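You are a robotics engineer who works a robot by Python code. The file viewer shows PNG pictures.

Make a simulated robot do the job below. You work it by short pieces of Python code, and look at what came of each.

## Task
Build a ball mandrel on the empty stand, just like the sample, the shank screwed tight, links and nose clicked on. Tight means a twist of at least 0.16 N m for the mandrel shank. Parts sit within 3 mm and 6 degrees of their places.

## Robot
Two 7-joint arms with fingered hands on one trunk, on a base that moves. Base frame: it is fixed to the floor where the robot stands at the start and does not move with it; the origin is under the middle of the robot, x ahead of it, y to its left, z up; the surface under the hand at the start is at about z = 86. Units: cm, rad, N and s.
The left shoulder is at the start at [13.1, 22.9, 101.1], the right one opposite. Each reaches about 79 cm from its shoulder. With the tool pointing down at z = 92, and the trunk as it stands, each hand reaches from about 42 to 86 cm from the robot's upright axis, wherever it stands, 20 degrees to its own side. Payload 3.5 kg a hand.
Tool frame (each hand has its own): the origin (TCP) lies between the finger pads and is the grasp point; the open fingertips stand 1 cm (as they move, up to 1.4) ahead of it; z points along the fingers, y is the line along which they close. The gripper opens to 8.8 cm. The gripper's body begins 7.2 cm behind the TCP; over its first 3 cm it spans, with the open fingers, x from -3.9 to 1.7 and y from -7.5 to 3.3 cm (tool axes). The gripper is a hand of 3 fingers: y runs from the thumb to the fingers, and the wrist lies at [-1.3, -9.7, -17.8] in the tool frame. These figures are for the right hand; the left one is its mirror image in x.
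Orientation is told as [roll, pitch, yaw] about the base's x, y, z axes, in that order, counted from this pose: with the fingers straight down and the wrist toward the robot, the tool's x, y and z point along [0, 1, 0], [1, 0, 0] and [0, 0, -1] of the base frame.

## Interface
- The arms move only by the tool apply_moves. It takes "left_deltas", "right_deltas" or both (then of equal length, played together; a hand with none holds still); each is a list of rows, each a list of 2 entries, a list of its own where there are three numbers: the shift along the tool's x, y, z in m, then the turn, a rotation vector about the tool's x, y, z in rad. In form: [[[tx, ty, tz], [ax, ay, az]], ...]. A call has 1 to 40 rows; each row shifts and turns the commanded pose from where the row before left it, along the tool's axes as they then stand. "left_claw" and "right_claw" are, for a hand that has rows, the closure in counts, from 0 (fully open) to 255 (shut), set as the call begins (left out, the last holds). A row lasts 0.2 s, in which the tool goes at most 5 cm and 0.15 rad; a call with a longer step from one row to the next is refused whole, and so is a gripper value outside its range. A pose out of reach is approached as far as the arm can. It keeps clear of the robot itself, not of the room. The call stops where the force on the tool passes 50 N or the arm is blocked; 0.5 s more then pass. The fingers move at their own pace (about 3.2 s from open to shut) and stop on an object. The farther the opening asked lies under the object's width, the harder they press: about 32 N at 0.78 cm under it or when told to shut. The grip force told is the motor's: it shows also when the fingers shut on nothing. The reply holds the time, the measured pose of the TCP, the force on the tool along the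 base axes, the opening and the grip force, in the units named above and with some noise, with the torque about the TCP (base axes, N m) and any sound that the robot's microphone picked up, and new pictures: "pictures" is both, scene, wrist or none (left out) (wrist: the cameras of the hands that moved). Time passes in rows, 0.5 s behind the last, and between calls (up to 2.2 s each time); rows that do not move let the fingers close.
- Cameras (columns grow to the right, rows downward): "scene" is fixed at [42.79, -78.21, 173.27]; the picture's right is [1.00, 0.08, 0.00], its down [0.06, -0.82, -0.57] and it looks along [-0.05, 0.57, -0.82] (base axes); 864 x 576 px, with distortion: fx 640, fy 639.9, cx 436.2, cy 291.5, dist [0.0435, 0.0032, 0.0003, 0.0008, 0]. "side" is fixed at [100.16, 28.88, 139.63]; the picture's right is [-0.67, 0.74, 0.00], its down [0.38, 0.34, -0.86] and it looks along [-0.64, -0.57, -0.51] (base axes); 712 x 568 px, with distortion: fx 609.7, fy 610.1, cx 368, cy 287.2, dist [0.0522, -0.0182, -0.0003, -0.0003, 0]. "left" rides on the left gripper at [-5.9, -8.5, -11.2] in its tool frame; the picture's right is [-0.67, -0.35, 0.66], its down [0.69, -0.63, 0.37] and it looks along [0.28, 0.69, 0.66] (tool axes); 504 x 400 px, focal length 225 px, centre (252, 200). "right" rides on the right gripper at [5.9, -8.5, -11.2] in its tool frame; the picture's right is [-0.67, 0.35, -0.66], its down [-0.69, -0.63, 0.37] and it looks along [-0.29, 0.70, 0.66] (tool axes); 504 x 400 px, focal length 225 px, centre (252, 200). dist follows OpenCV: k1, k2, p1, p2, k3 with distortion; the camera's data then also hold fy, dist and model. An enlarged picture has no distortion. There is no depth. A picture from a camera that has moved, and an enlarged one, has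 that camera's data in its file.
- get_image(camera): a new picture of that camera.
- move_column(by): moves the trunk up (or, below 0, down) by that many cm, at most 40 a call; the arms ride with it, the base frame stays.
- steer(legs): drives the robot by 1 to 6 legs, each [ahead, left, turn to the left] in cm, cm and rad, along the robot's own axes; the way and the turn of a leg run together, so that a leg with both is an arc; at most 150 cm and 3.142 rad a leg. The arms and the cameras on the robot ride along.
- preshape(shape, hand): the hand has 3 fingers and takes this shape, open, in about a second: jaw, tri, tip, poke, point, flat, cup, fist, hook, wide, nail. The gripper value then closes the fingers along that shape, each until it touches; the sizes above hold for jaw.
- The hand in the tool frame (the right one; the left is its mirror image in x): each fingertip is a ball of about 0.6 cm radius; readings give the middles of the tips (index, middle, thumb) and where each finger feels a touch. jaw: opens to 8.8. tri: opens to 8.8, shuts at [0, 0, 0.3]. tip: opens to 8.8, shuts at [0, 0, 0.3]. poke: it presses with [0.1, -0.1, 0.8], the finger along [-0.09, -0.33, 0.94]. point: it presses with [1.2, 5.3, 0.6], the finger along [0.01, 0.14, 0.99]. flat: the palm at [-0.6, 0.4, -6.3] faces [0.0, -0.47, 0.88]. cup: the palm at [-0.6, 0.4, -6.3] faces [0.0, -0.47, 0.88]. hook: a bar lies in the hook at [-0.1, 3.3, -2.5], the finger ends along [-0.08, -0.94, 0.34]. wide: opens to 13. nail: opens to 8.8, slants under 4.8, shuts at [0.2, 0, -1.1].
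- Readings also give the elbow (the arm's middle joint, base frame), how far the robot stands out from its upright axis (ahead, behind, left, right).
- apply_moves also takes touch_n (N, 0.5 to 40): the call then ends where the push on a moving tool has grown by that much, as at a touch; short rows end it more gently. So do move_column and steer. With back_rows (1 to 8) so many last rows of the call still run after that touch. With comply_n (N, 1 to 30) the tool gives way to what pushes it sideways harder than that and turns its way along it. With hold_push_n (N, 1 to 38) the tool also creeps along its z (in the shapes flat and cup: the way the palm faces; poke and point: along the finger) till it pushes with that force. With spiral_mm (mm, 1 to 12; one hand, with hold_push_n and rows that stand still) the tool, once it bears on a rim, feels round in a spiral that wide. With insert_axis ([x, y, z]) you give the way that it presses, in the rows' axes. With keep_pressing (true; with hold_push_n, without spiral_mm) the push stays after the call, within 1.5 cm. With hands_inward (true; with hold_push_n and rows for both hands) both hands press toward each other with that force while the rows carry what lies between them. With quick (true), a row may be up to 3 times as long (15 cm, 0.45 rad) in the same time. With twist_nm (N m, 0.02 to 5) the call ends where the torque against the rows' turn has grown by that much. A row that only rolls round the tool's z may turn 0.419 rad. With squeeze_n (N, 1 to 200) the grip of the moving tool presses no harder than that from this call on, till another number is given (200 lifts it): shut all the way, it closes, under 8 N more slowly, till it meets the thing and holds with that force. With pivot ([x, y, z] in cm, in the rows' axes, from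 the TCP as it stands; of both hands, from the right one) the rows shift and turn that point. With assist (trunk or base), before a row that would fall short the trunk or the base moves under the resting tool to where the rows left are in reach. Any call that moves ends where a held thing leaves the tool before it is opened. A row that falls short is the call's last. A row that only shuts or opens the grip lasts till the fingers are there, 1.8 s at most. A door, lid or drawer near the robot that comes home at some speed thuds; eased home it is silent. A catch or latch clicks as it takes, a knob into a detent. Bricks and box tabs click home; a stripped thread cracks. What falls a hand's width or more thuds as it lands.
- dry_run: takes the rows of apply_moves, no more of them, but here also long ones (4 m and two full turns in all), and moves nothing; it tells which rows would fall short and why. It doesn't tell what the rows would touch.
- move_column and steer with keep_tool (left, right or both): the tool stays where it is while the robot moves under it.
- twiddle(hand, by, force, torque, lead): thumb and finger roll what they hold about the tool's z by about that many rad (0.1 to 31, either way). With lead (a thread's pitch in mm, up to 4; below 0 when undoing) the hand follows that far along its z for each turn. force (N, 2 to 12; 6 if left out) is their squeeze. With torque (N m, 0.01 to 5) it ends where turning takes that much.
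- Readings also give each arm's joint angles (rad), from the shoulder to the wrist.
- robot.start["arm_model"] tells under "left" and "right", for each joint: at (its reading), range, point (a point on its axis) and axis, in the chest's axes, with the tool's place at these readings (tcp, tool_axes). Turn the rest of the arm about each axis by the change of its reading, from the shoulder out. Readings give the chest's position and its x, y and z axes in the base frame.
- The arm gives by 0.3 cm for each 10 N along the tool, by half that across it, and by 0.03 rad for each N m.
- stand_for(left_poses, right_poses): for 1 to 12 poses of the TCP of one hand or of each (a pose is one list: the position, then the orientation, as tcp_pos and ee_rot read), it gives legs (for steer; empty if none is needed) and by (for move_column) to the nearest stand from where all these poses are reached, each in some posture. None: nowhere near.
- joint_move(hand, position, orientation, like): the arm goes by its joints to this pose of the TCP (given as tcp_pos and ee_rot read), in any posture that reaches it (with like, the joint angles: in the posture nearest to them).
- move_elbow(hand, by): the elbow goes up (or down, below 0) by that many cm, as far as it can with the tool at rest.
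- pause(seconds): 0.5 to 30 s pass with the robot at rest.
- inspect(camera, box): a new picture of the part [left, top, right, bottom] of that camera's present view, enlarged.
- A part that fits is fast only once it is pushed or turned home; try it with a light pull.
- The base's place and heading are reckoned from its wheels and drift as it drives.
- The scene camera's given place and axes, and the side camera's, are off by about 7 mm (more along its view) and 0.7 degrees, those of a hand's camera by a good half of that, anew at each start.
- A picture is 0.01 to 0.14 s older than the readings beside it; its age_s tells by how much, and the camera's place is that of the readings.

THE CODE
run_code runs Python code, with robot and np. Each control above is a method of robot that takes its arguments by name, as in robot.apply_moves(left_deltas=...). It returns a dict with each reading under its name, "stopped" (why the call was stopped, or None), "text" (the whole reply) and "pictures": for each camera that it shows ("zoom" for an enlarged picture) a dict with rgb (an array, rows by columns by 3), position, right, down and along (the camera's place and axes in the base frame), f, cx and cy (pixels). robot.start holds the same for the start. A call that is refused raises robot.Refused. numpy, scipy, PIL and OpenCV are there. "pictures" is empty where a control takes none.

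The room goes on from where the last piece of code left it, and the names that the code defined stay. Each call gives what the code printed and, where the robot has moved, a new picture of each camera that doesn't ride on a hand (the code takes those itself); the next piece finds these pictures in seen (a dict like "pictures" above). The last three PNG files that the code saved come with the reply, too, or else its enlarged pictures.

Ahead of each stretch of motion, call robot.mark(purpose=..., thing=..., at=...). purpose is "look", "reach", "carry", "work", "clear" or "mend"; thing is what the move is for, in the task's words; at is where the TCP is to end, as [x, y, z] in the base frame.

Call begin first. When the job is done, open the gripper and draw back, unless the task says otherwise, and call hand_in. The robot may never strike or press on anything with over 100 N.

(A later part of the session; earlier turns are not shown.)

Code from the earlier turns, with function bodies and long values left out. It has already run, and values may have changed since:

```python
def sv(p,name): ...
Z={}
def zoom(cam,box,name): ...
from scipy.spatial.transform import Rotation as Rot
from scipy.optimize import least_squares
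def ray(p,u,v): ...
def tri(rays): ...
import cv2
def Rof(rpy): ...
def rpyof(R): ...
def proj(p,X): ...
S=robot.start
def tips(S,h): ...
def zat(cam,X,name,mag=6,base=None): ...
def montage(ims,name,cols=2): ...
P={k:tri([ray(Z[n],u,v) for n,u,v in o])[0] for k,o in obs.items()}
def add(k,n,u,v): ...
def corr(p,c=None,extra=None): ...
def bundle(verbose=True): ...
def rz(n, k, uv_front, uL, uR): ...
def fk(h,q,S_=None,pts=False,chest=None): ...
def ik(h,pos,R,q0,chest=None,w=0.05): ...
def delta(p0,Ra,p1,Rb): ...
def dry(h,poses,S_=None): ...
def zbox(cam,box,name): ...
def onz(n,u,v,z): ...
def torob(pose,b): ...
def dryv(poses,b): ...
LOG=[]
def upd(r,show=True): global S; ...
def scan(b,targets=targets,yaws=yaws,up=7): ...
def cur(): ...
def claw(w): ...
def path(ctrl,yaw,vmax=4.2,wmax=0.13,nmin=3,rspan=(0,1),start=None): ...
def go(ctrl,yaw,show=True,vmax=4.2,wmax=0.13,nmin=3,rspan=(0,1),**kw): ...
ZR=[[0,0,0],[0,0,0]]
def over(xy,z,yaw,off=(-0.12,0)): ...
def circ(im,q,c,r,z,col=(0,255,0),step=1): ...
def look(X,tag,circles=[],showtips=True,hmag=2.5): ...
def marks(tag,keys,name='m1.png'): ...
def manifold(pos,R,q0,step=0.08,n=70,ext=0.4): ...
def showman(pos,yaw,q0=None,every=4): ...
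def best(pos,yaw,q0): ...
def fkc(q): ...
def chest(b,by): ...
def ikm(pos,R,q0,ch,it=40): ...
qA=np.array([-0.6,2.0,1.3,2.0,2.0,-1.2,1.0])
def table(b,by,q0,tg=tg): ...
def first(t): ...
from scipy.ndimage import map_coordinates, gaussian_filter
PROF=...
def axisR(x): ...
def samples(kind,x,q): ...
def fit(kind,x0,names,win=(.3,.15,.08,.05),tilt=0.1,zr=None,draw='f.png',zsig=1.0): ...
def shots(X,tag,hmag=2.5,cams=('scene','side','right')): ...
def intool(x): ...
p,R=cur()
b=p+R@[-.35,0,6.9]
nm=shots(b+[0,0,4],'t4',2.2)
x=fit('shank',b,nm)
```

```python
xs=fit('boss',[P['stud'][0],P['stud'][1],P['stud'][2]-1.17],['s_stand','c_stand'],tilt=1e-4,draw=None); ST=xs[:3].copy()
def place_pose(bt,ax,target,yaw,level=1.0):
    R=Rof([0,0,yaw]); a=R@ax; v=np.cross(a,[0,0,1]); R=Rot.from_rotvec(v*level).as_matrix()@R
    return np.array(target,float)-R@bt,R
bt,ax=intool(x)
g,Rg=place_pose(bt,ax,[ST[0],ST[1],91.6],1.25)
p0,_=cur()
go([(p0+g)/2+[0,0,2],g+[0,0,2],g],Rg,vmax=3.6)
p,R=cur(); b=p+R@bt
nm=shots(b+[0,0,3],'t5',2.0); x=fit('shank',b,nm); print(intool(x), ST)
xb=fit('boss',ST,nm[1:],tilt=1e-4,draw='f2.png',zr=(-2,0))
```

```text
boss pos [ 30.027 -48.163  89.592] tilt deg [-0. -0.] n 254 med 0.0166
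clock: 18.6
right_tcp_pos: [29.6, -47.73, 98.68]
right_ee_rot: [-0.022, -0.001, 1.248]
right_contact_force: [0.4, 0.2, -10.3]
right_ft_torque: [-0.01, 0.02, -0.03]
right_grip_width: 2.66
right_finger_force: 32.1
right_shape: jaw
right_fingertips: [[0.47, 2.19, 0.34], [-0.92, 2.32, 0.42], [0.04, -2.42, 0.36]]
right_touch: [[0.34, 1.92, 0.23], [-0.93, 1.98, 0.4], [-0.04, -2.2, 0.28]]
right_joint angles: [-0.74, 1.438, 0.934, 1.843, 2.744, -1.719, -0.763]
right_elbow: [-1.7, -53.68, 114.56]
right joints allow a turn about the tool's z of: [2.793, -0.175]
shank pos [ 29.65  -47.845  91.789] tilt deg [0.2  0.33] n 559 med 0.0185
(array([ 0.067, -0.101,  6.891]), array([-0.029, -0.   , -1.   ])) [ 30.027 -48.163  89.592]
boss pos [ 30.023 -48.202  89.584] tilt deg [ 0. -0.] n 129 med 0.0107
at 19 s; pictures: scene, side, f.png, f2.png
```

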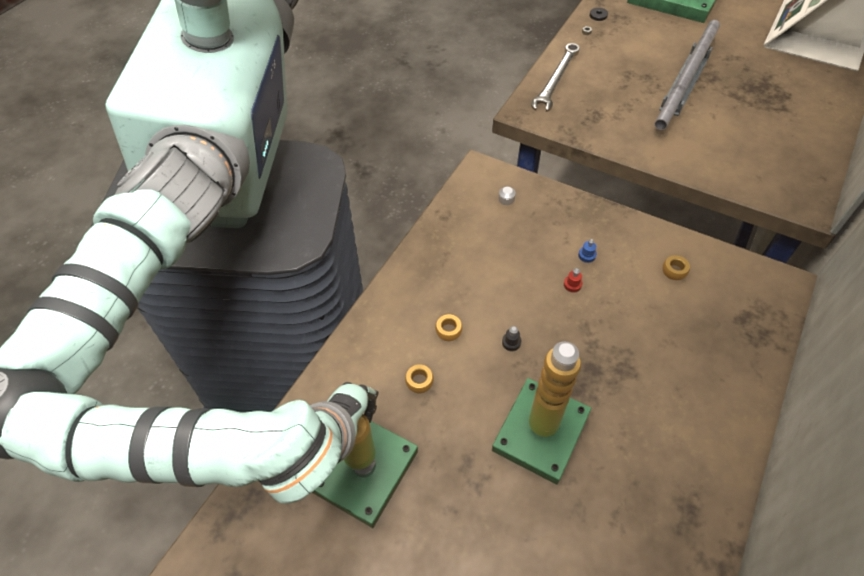

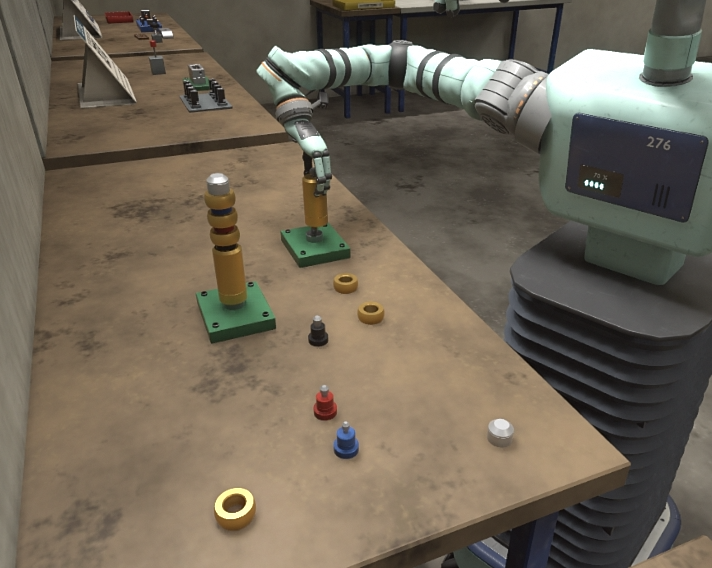

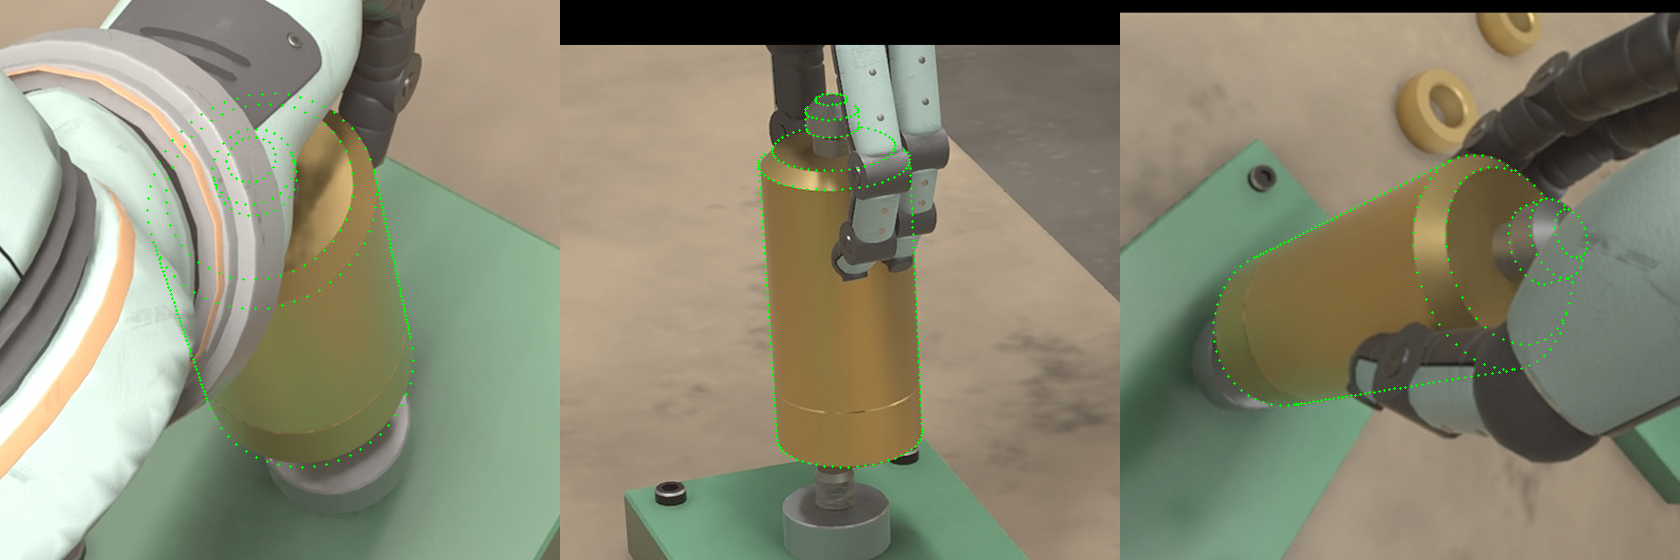

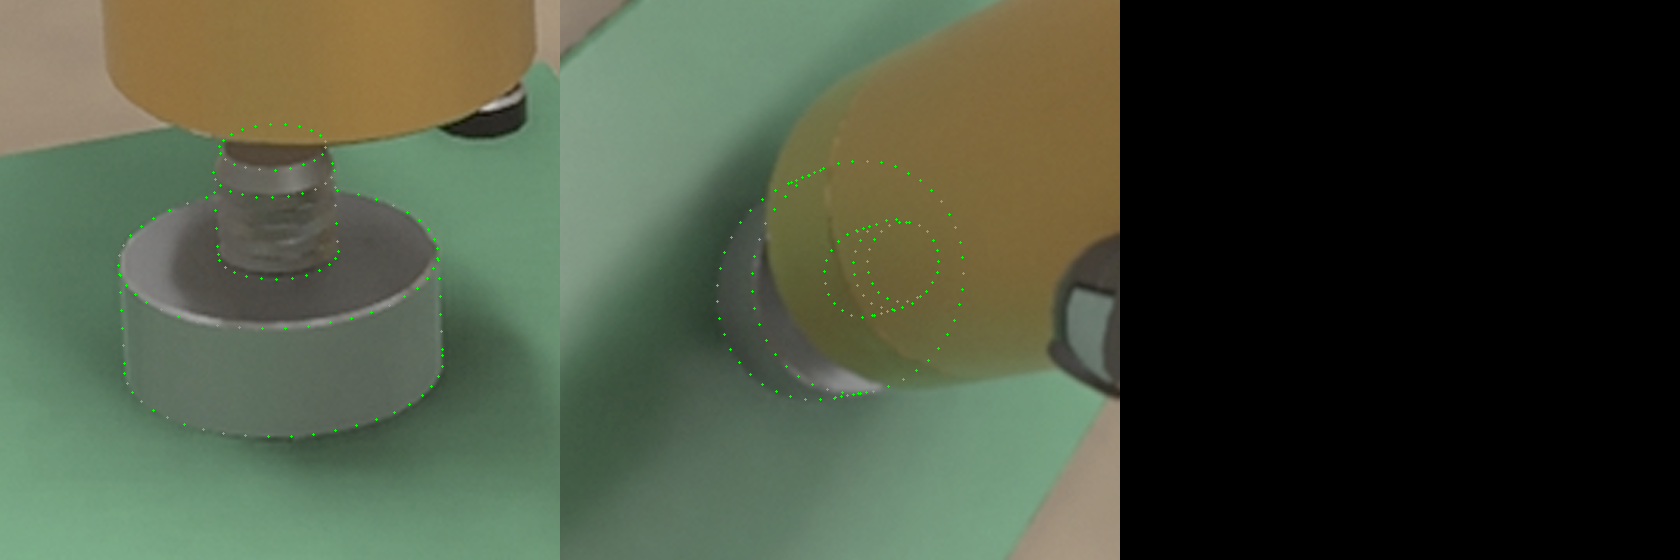

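```python
def rel(d,n=2,rv=(0,0,0),**kw):
    p,R=cur(); d=np.array(d,float); rv=np.array(rv,float)
    Rs=[Rot.from_rotvec(rv*i/n).as_matrix()@R for i in range(n+1)]
    return [delta(p+d*i/n,Rs[i],p+d*(i+1)/n,Rs[i+1]) for i in range(n)]
ST=np.array([30.025,-48.175,89.59])
d=np.array([ST[0],ST[1],91.1])-x[:3]
upd(robot.apply_moves(right_deltas=rel(d,2)))
p,R=cur(); b=p+R@intool.last[0] if hasattr(intool,'last') else x[:3]+d
nm=shots(b+[0,0,3],'t6',2.0); x=fit('shank',b,nm); print(intool(x), ST)
```

```text
clock: 19.5
right_tcp_pos: [29.94, -48.2, 97.96]
right_ee_rot: [-0.021, -0.002, 1.25]
right_contact_force: [-0.4, 0.1, -9.0]
right_ft_torque: [0.0, 0.01, 0.02]
right_grip_width: 2.66
right_finger_force: 31.8
right_shape: jaw
right_fingertips: [[0.47, 2.19, 0.34], [-0.92, 2.32, 0.42], [0.04, -2.42, 0.36]]
right_touch: [[0.42, 1.85, 0.36], [-0.84, 1.96, 0.37], [-0.02, -2.18, 0.37]]
right_joint angles: [-0.723, 1.447, 0.895, 1.819, 2.737, -1.707, -0.792]
right_elbow: [-1.49, -53.42, 114.8]
right joints allow a turn about the tool's z of: [2.793, -0.175]
shank pos [ 30.024 -48.295  91.046] tilt deg [0.36 0.51] n 545 med 0.0228
(array([ 0.036, -0.078,  6.915]), array([-0.031, -0.001, -1.   ])) [ 30.025 -48.175  89.59 ]
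at 19 s; pictures: scene, side, f.png
```

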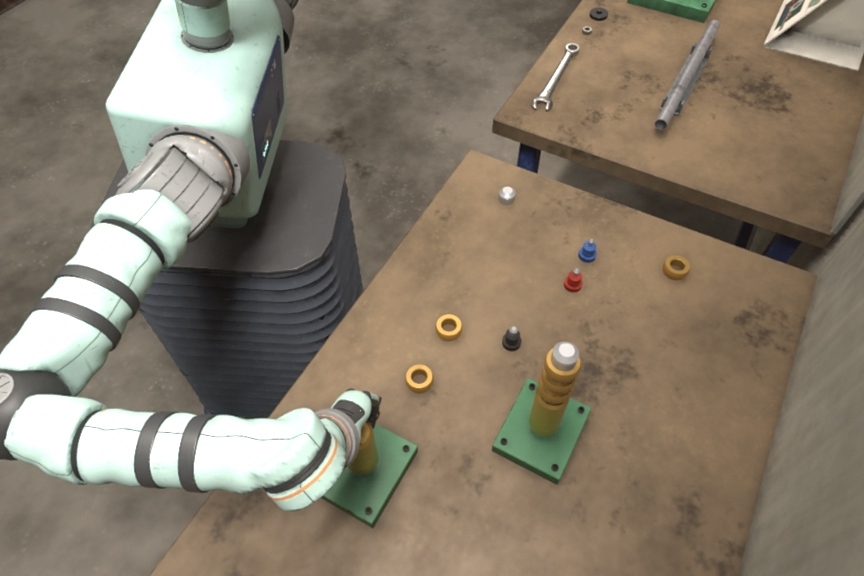

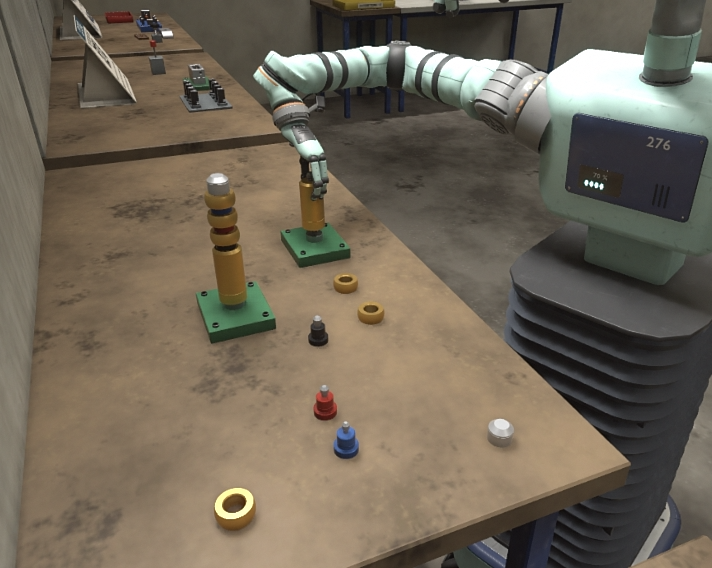

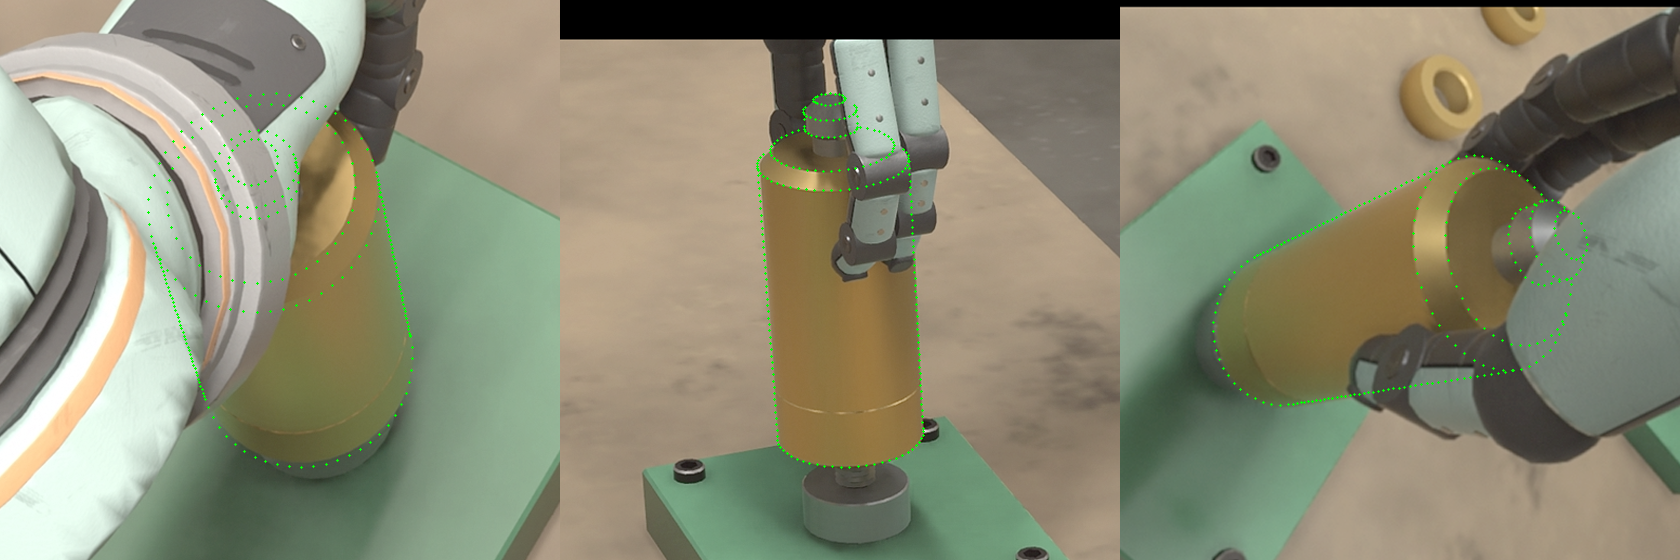

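```python
bt,ax=intool(x)
rows=rel([0,.09,-.15],1)+rel([0,0,-1.35],9)
upd(robot.apply_moves(right_deltas=rows,touch_n=7))
p,R=cur(); b=p+R@bt
nm=shots(b+[0,0,3],'t7',2.0); x=fit('shank',b,nm); print(intool(x), ST)
```

```text
clock: 22.0
right_tcp_pos: [29.96, -48.05, 96.91]
right_ee_rot: [-0.021, 0.0, 1.248]
right_contact_force: [-1.3, -1.2, -8.6]
right_ft_torque: [-0.04, 0.02, -0.05]
right_grip_width: 2.67
right_finger_force: 31.9
right_shape: jaw
right_fingertips: [[0.5, 2.04, 0.23], [-0.91, 2.22, 0.32], [0.04, -2.42, 0.36]]
right_touch: [[0.39, 1.85, 0.32], [-0.79, 1.92, 0.33], [0.08, -2.21, 0.28]]
right_joint angles: [-0.71, 1.44, 0.86, 1.827, 2.709, -1.681, -0.806]
right_elbow: [-1.13, -53.69, 113.93]
right joints allow a turn about the tool's z of: [2.793, -0.349]
stopped in row 10 (right hand): the force on the tool changed by as much as was asked; the commanded pose now lies on the row's line, as far along as the tool got
shank pos [ 29.987 -48.224  90.115] tilt deg [-0.15  0.08] n 545 med 0.0162
(array([ 0.062, -0.156,  6.796]), array([-0.021,  0.003, -1.   ])) [ 30.025 -48.175  89.59 ]
at 22 s; pictures: scene, side, f.png
```

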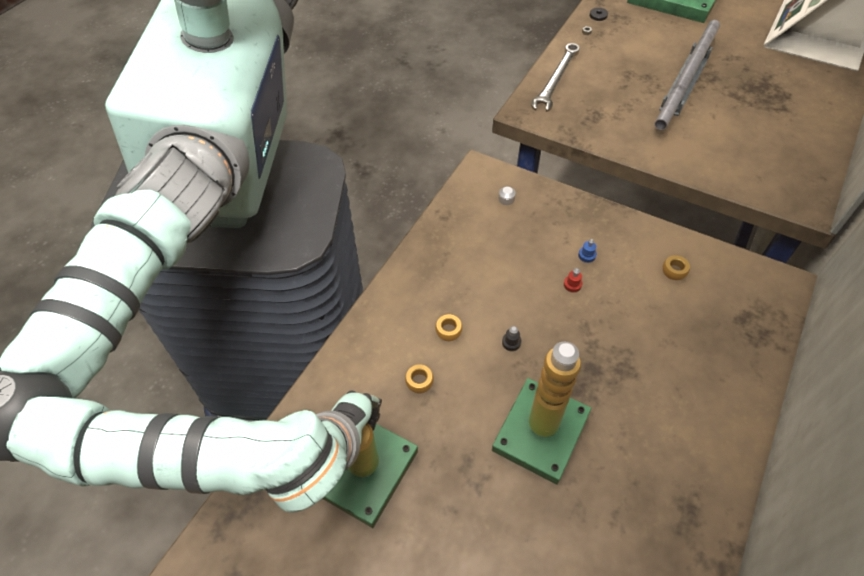

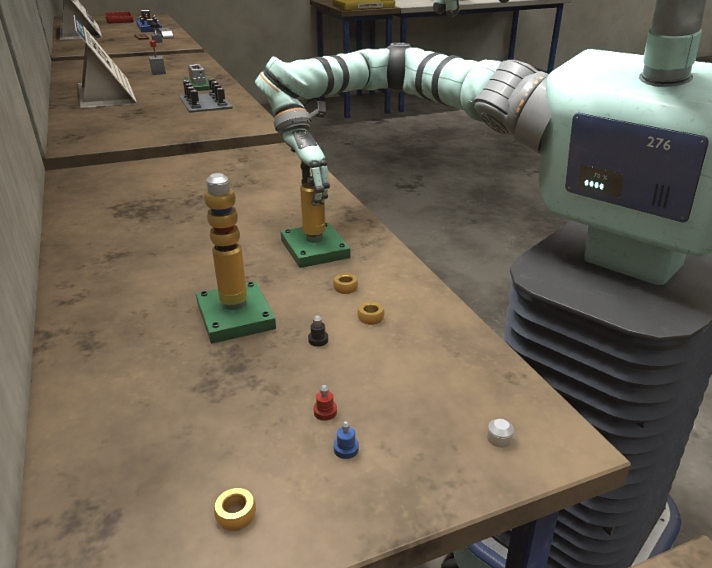

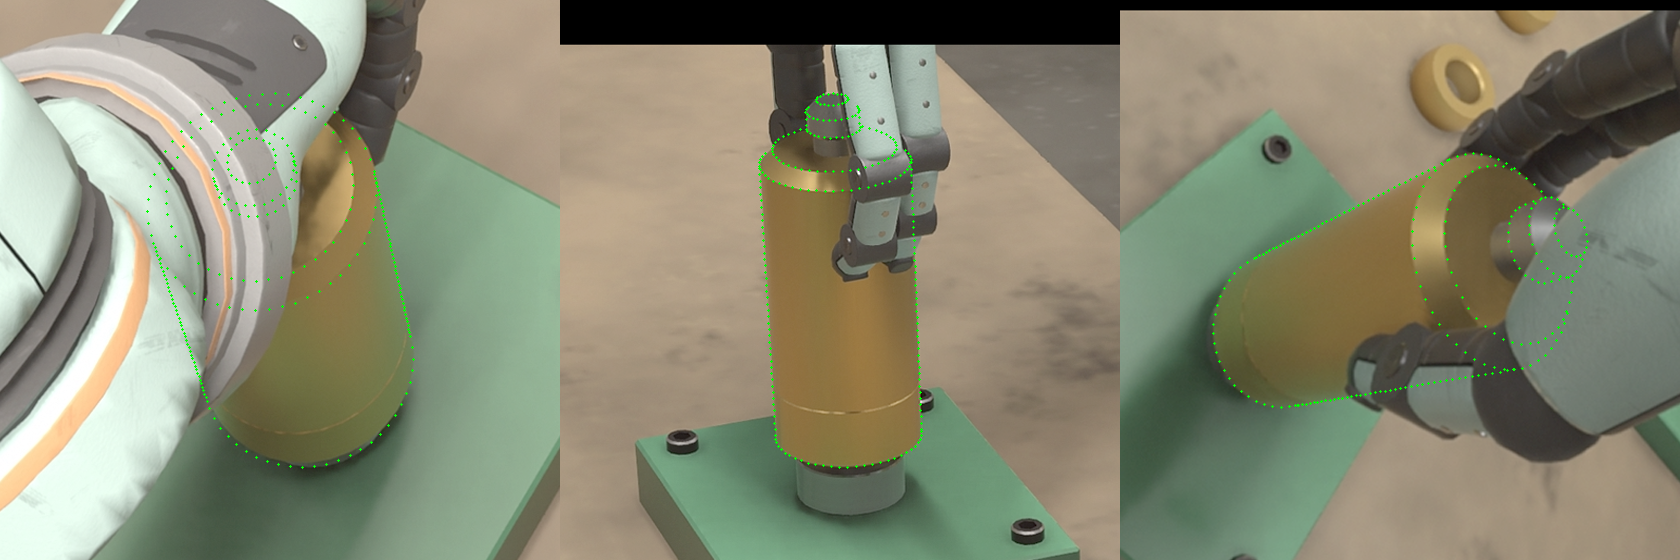

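```python
def spin_rows(ang,n,c=None,dz=0):
    p,R=cur(); c=np.array([ST[0],ST[1],p[2]]) if c is None else np.array([c[0],c[1],p[2]]); ps=[];Rs=[]
    for i in range(n+1):
        Q=Rot.from_euler('z',ang*i/n).as_matrix(); ps.append(c+Q@(p-c)+[0,0,dz*i/n]); Rs.append(Q@R)
    return [delta(ps[i],Rs[i],ps[i+1],Rs[i+1]) for i in range(n)]
robot.mark(purpose='work',thing='mandrel shank',at=[30.0,-48.2,96.8])
rows=spin_rows(-2.6,18,c=[30.0,-48.2]); print(first(robot.dry_run(right_deltas=rows)['text']))
upd(robot.apply_moves(right_deltas=rows,hold_push_n=3,twist_nm=0.2))
p,R=cur(); b=np.array([ST[0],ST[1],90.05])
nm=shots(b+[0,0,3],'t8',2.0); x=fit('shank',b,nm); print(intool(x), ST)
```

```text
every row is in reach
clock: 26.0
right_tcp_pos: [30.06, -48.41, 97.04]
right_ee_rot: [-0.012, 0.0, -1.353]
right_contact_force: [3.0, -0.7, -7.2]
right_ft_torque: [-0.07, -0.03, 0.0]
right_grip_width: 2.63
right_finger_force: 31.8
right_shape: jaw
right_fingertips: [[0.56, 2.16, 0.34], [-0.91, 2.27, 0.26], [0.05, -2.47, 0.22]]
right_touch: [[0.54, 1.84, 0.28], [-0.78, 2.01, 0.29], [0.08, -2.18, 0.24]]
right_joint angles: [-1.182, 1.681, 1.196, 2.381, 1.752, -1.99, 2.704]
right_elbow: [2.35, -52.88, 121.72]
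right joints allow a turn about the tool's z of: [0.175, -2.793]
shank pos [ 29.993 -48.206  90.068] tilt deg [-0.28  0.21] n 547 med 0.0153
(array([ 0.063, -0.213,  6.971]), array([-0.007, -0.004, -1.   ])) [ 30.025 -48.175  89.59 ]
at 26 s; pictures: scene, side, f.png
```

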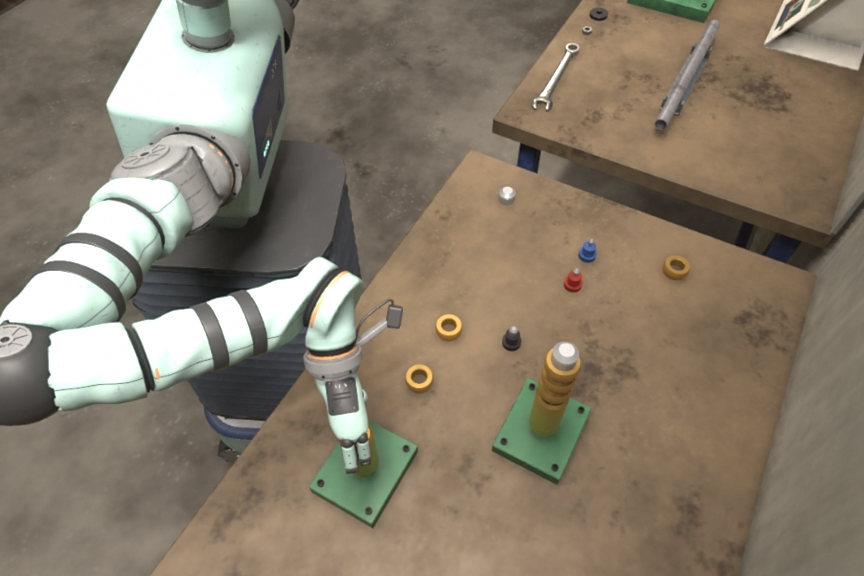

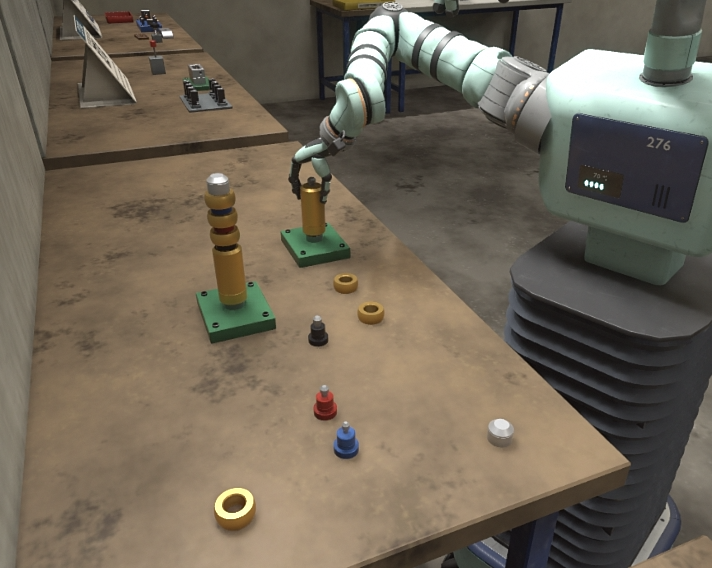

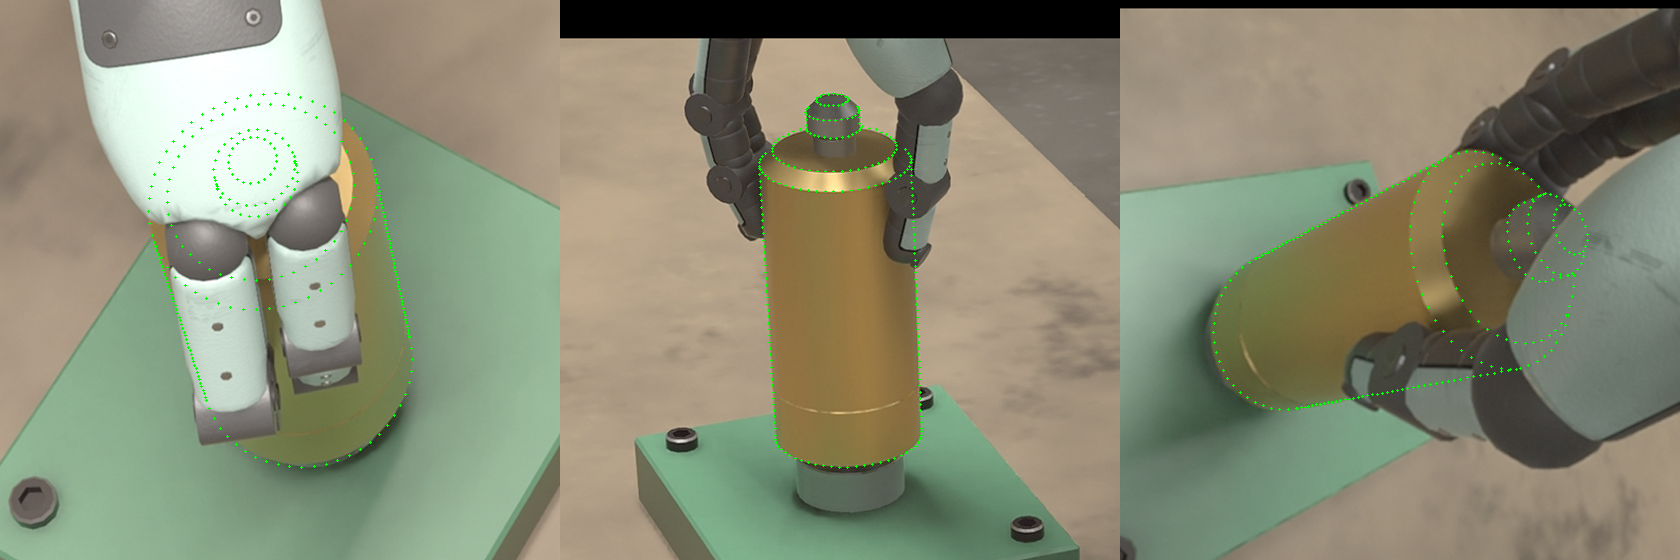

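```python
AXY=np.array([30.0,-48.2])
def brief(tag=''):
    print(tag,'t',S['clock'],'pos',S['right_tcp_pos'],'rot',S['right_ee_rot'],'F',S['right_contact_force'],'T',S['right_ft_torque'],'w',S['right_grip_width'],'g',S['right_finger_force'],'|',[l for l in LOG[-1].split('\n') if not l.startswith(('left_','right_tcp','right_ee','right_contact','right_ft','right_grip','right_finger','right_shape','right_joint','right_elbow','right_touch','right joints','chest','stands','trunk','robot x','clock'))])
def mv(rows,tag='',**kw):
    r=upd(robot.apply_moves(right_deltas=rows,**kw),False); brief(tag); return r
def rolls(a,step,ease=True):
    n=int(np.ceil(abs(a)/step))+(1 if ease else 0); w=np.ones(n)
    if ease and n>2: w[0]=w[-1]=.5
    return [[[0,0,0],[0,0,float(a*k/w.sum())]] for k in w]
def windback(zb,y1=1.25):
    p,R=cur(); y=S['right_ee_rot'][2]
    rows=[ZR,delta(p,R,[AXY[0],AXY[1],zb+6.95],Rof([0,0,y+.14]))]+rolls(-(y1-y-.14),.37)
    t=robot.dry_run(right_deltas=rows)['text']; assert t.startswith('every'),t
    mv(rows,'back',right_claw=claw(5.8))
def zshank(z0,tag='ts',draw='f.png'):
    b=np.array([AXY[0],AXY[1],z0]); nm=shots(b+[0,0,4],tag,2.0); return fit('shank',b,nm,draw=draw,win=(.15,.08,.05))
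windback(90.06)
x=zshank(90.06)
```

```text
back t 30.0 pos [29.79, -48.0, 96.9] rot [0.006, 0.002, 1.252] F [-0.5, 0.0, 0.7] T [-0.03, -0.03, -0.01] w 5.68 g 0.1 | []
shank pos [ 30.008 -48.217  90.065] tilt deg [-0.22  0.01] n 514 med 0.0158
at 30 s; pictures: scene, side, f.png
```

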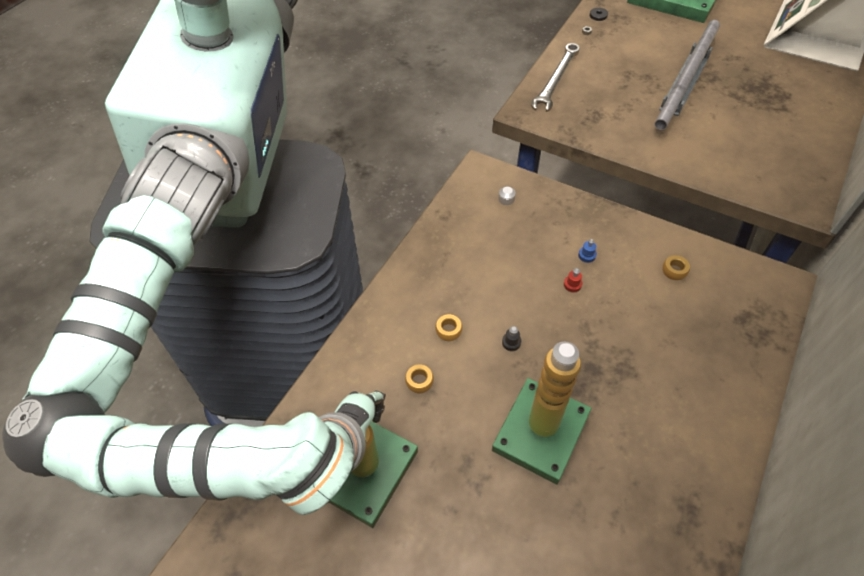

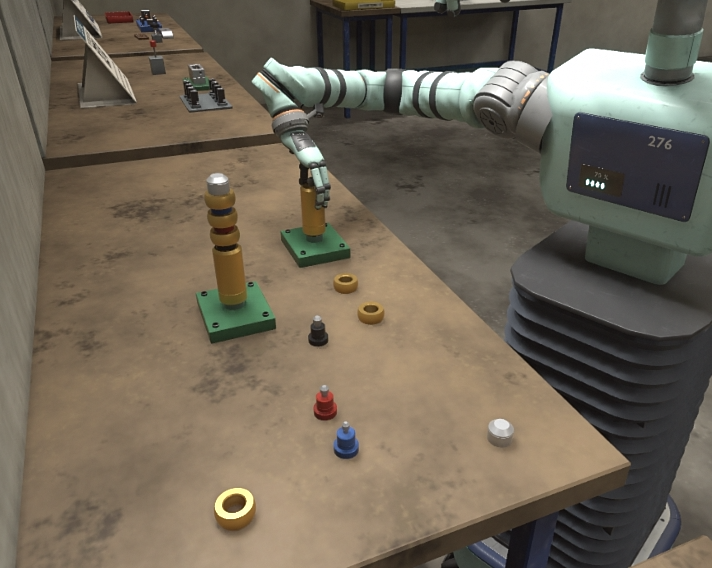

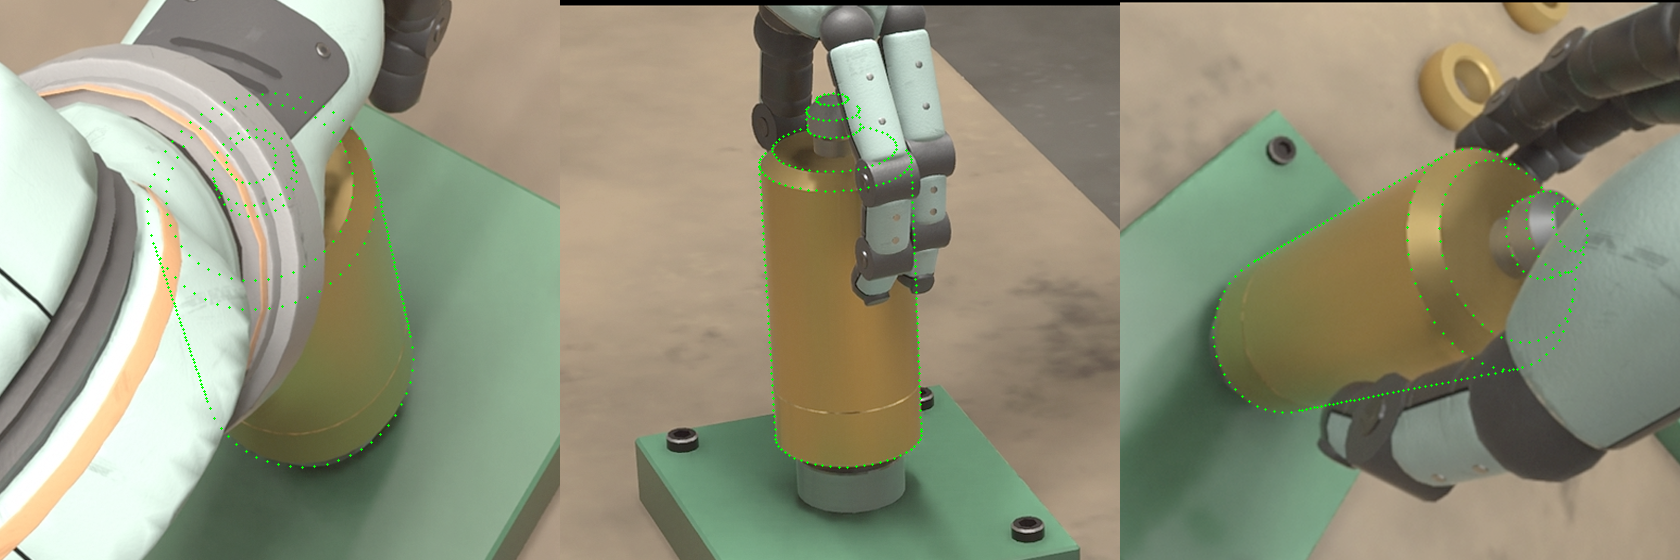

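```python
def grip_center():
    p,R=cur(); d=np.r_[AXY-p[:2],0]
    rows=(rel(d*.85,1) if np.linalg.norm(d)>.12 else [])+[ZR]
    mv(rows,'grip',right_claw=255)
def stroke(y1=-1.3,step=.29,tw=.2):
    a=S['right_ee_rot'][2]-y1; rows=rolls(a,step)
    t=robot.dry_run(right_deltas=rows)['text']; assert t.startswith('every'),t
    return mv(rows,'turn',hold_push_n=3,twist_nm=tw)
grip_center()
if S['right_finger_force']<20: mv([ZR,ZR],'wait')
print(S['right_fingertips'])
r=stroke()
x=zshank(90.0)
```

```text
grip t 30.9 pos [30.07, -48.2, 96.9] rot [0.006, 0.002, 1.252] F [0.5, 0.4, -0.2] T [0.01, 0.02, 0.02] w 4.01 g 0.0 | []
wait t 32.5 pos [30.11, -48.23, 96.9] rot [0.006, 0.002, 1.252] F [1.7, 2.9, 0.7] T [-0.01, -0.02, -0.08] w 2.76 g 32.1 | ['right_mean force: [0.95, 0.76, 0.5]']
[[1.24, 1.91, 0.34], [-0.9, 2.03, 0.27], [-0.09, -2.52, 0.21]]
turn t 34.9 pos [30.37, -48.26, 96.86] rot [-0.008, 0.0, -1.299] F [6.9, -0.4, 2.1] T [-0.02, -0.03, 0.05] w 2.68 g 32.1 | []
shank pos [ 30.013 -48.185  89.986] tilt deg [-0.17  0.04] n 515 med 0.0185
at 35 s; pictures: scene, side, f.png
```

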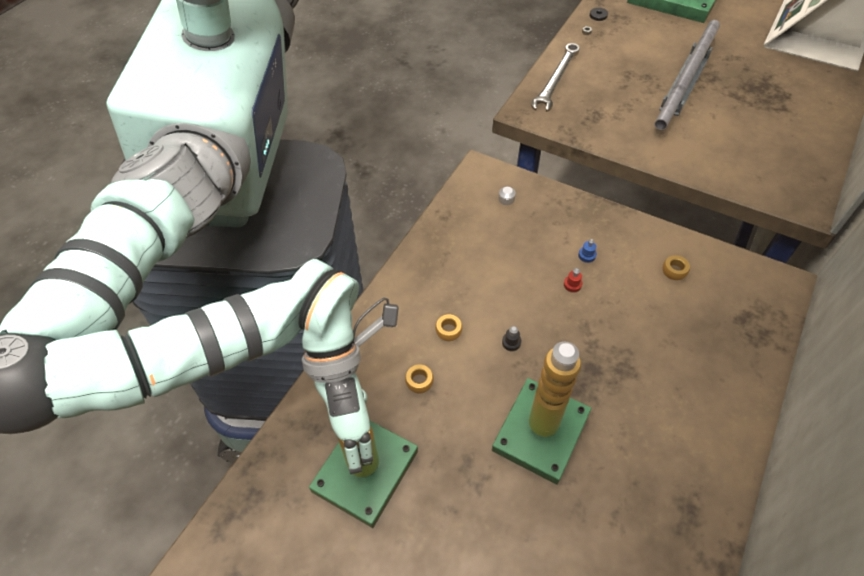

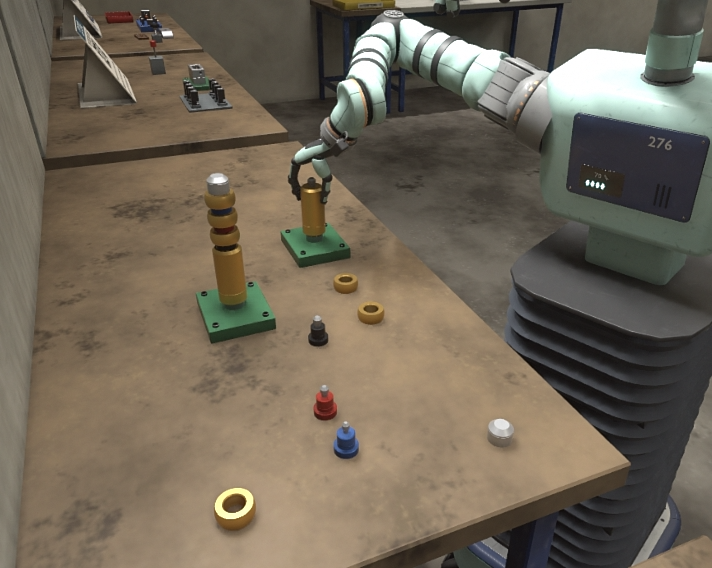

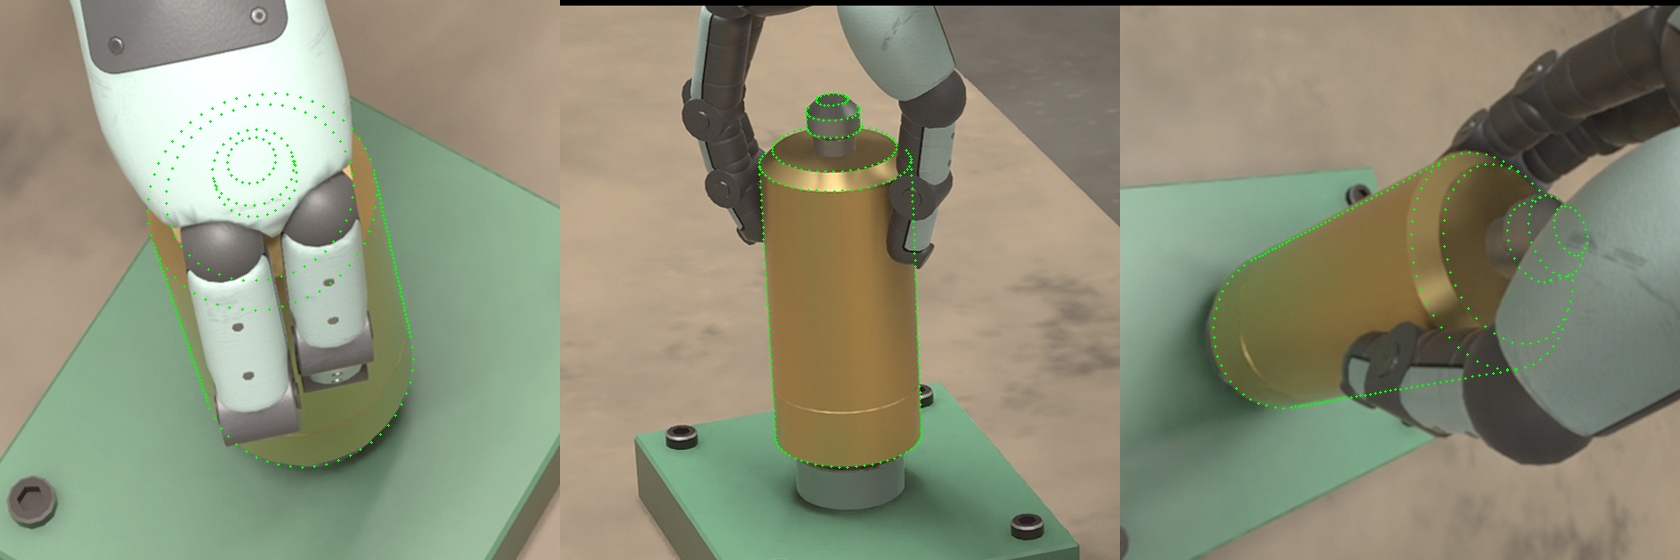

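```python
def windback(d=None,y1=1.25):
    p,R=cur(); y=S['right_ee_rot'][2]
    rows=[ZR]+(rolls(-(y1-y),.37) if d is None else rel(d,1,rv=(0,0,.14))+rolls(-(y1-y-.14),.37))
    t=robot.dry_run(right_deltas=rows)['text']; assert t.startswith('every'),t
    mv(rows,'back',right_claw=claw(5.6))
zb=x[2]
for i in range(3):
    windback([-.15,0,0] if i==0 else None)
    mv([ZR],'grip',right_claw=255)
    r=stroke()
    zb=zshank(zb-.07)[2]
    if r['stopped']: break
```

```text
back t 38.6 pos [29.87, -48.25, 96.69] rot [0.001, 0.001, 1.25] F [-0.2, -0.2, -0.3] T [-0.02, -0.01, 0.02] w 5.7 g 0.0 | []
grip t 40.3 pos [29.92, -48.28, 96.65] rot [0.003, 0.001, 1.245] F [0.1, -0.5, -0.3] T [0.0, -0.03, -0.05] w 2.89 g 32.0 | ['right_mean force: [0.22, 0.35, -0.13]']
turn t 42.7 pos [30.18, -48.06, 96.57] rot [-0.001, 0.0, -1.291] F [7.7, 1.3, 4.6] T [-0.04, -0.02, 0.04] w 2.73 g 32.1 | []
shank pos [ 29.985 -48.218  89.911] tilt deg [-0.42  0.18] n 438 med 0.0137
back t 47.1 pos [29.85, -48.19, 96.54] rot [0.008, 0.003, 1.248] F [-0.3, 0.0, -0.1] T [0.03, 0.0, -0.03] w 5.69 g 0.1 | []
grip t 48.8 pos [29.88, -48.28, 96.5] rot [0.009, 0.003, 1.244] F [-2.4, 1.2, 0.0] T [-0.01, 0.01, 0.05] w 2.94 g 32.2 | ['right_mean force: [-0.21, 0.44, 0.05]']
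turn t 51.3 pos [30.23, -48.13, 96.27] rot [-0.001, 0.004, -1.295] F [7.6, 2.7, 1.2] T [0.03, 0.0, 0.04] w 2.82 g 32.0 | []
shank pos [ 30.012 -48.175  89.837] tilt deg [-0.09  0.03] n 516 med 0.0189
back t 55.2 pos [29.97, -48.2, 96.51] rot [0.007, 0.001, 1.247] F [0.4, -0.2, 0.6] T [-0.01, 0.01, 0.02] w 5.62 g 0.0 | []
grip t 56.9 pos [29.95, -48.21, 96.48] rot [0.007, 0.002, 1.244] F [-1.1, 0.6, -0.9] T [-0.01, -0.01, 0.09] w 3.1 g 32.6 | ['right_mean force: [0.05, 0.59, 0.17]']
turn t 59.3 pos [30.13, -48.1, 96.3] rot [0.0, -0.004, -1.295] F [5.3, 3.7, 0.7] T [0.13, 0.0, 0.03] w 2.91 g 32.1 | []
shank pos [ 29.989 -48.213  89.775] tilt deg [-0.36  0.13] n 458 med 0.0153
at 59 s; pictures: scene, side, f.png
```

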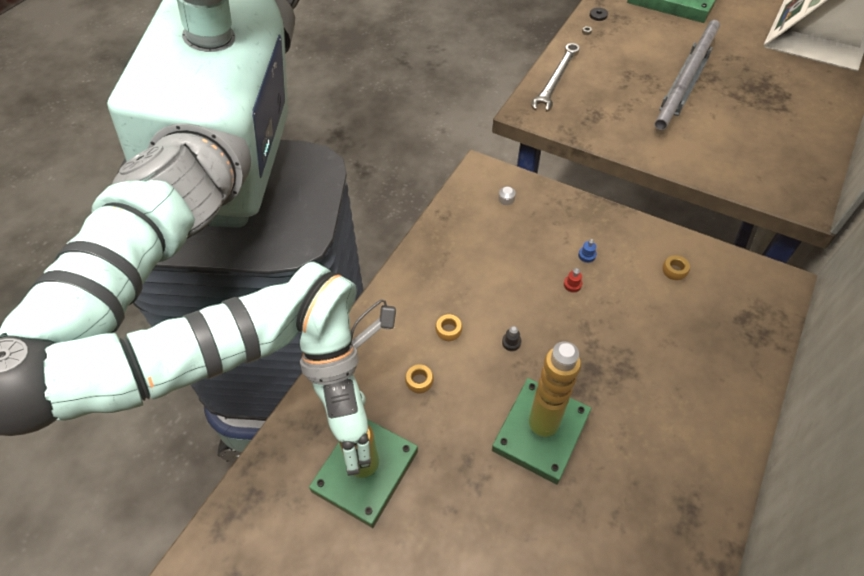

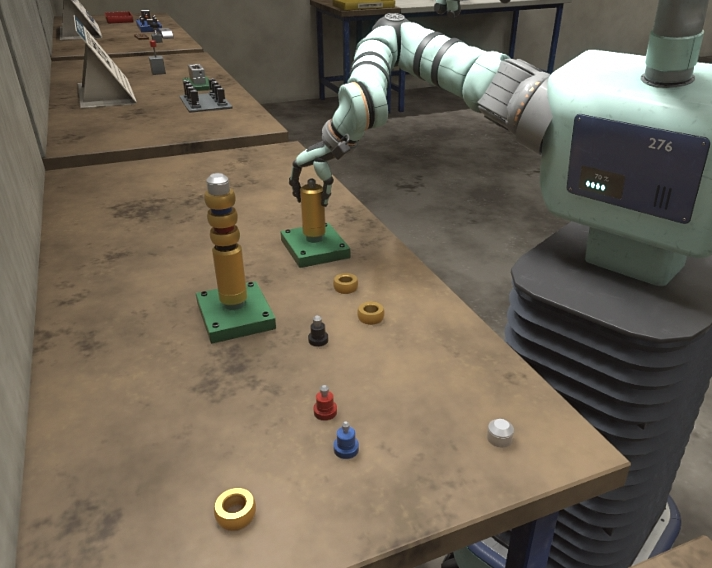

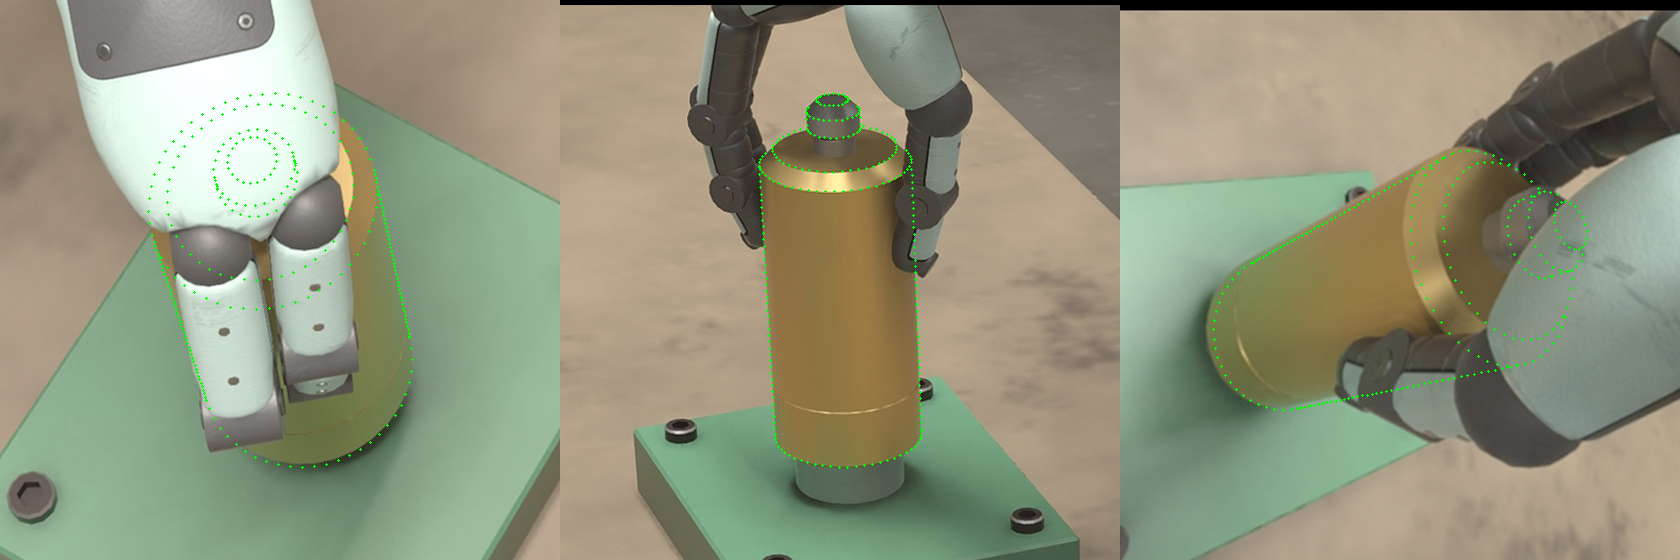

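```python
SP=P['stop'][:2].copy()
nm=shots([SP[0],SP[1],94],'smp',cams=('scene','side')); xsm=fit('shank',[SP[0],SP[1],89.6],nm,zr=(0,9.1),draw=None,tilt=1e-3)
for i,st in enumerate([.29,.2]):
    windback([0,0,.15] if i==0 else None)
    mv([ZR],'grip',right_claw=255)
    r=stroke(step=st)
    zb=zshank(zb-.07)[2]
    if r['stopped']: break
```

```text
shank pos [ 54.359 -40.739  89.636] tilt deg [-0.05 -0.04] n 366 med 0.0102
back t 62.7 pos [29.9, -48.27, 96.42] rot [0.001, 0.006, 1.253] F [0.0, 0.8, 0.3] T [-0.02, -0.02, 0.01] w 5.66 g 0.1 | []
grip t 64.3 pos [29.93, -48.26, 96.39] rot [0.006, 0.005, 1.25] F [0.3, 2.3, 0.9] T [-0.05, -0.01, 0.0] w 3.16 g 22.8 | ['right_mean force: [0.33, 0.56, 0.11]']
turn t 66.7 pos [30.02, -48.17, 96.28] rot [-0.006, -0.003, -1.297] F [3.8, 3.9, 1.5] T [0.12, -0.01, 0.05] w 2.87 g 32.1 | []
shank pos [ 29.995 -48.217  89.706] tilt deg [-0.43  0.14] n 499 med 0.0156
back t 70.8 pos [29.79, -48.21, 96.12] rot [0.004, 0.005, 1.247] F [0.9, -0.6, 0.1] T [0.02, -0.01, -0.01] w 5.72 g 0.0 | []
grip t 72.3 pos [29.84, -48.19, 96.07] rot [0.005, 0.003, 1.246] F [-0.1, 1.2, 0.3] T [0.03, 0.03, 0.04] w 3.39 g 22.3 | ['right_mean force: [0.23, 0.77, -0.02]']
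turn t 75.5 pos [30.04, -48.19, 96.01] rot [-0.002, 0.0, -1.299] F [3.0, 2.8, 1.0] T [0.09, -0.01, 0.04] w 3.05 g 31.9 | []
shank pos [ 29.999 -48.219  89.637] tilt deg [-0.35  0.1 ] n 482 med 0.0157
at 75 s; pictures: scene, side, f.png
```

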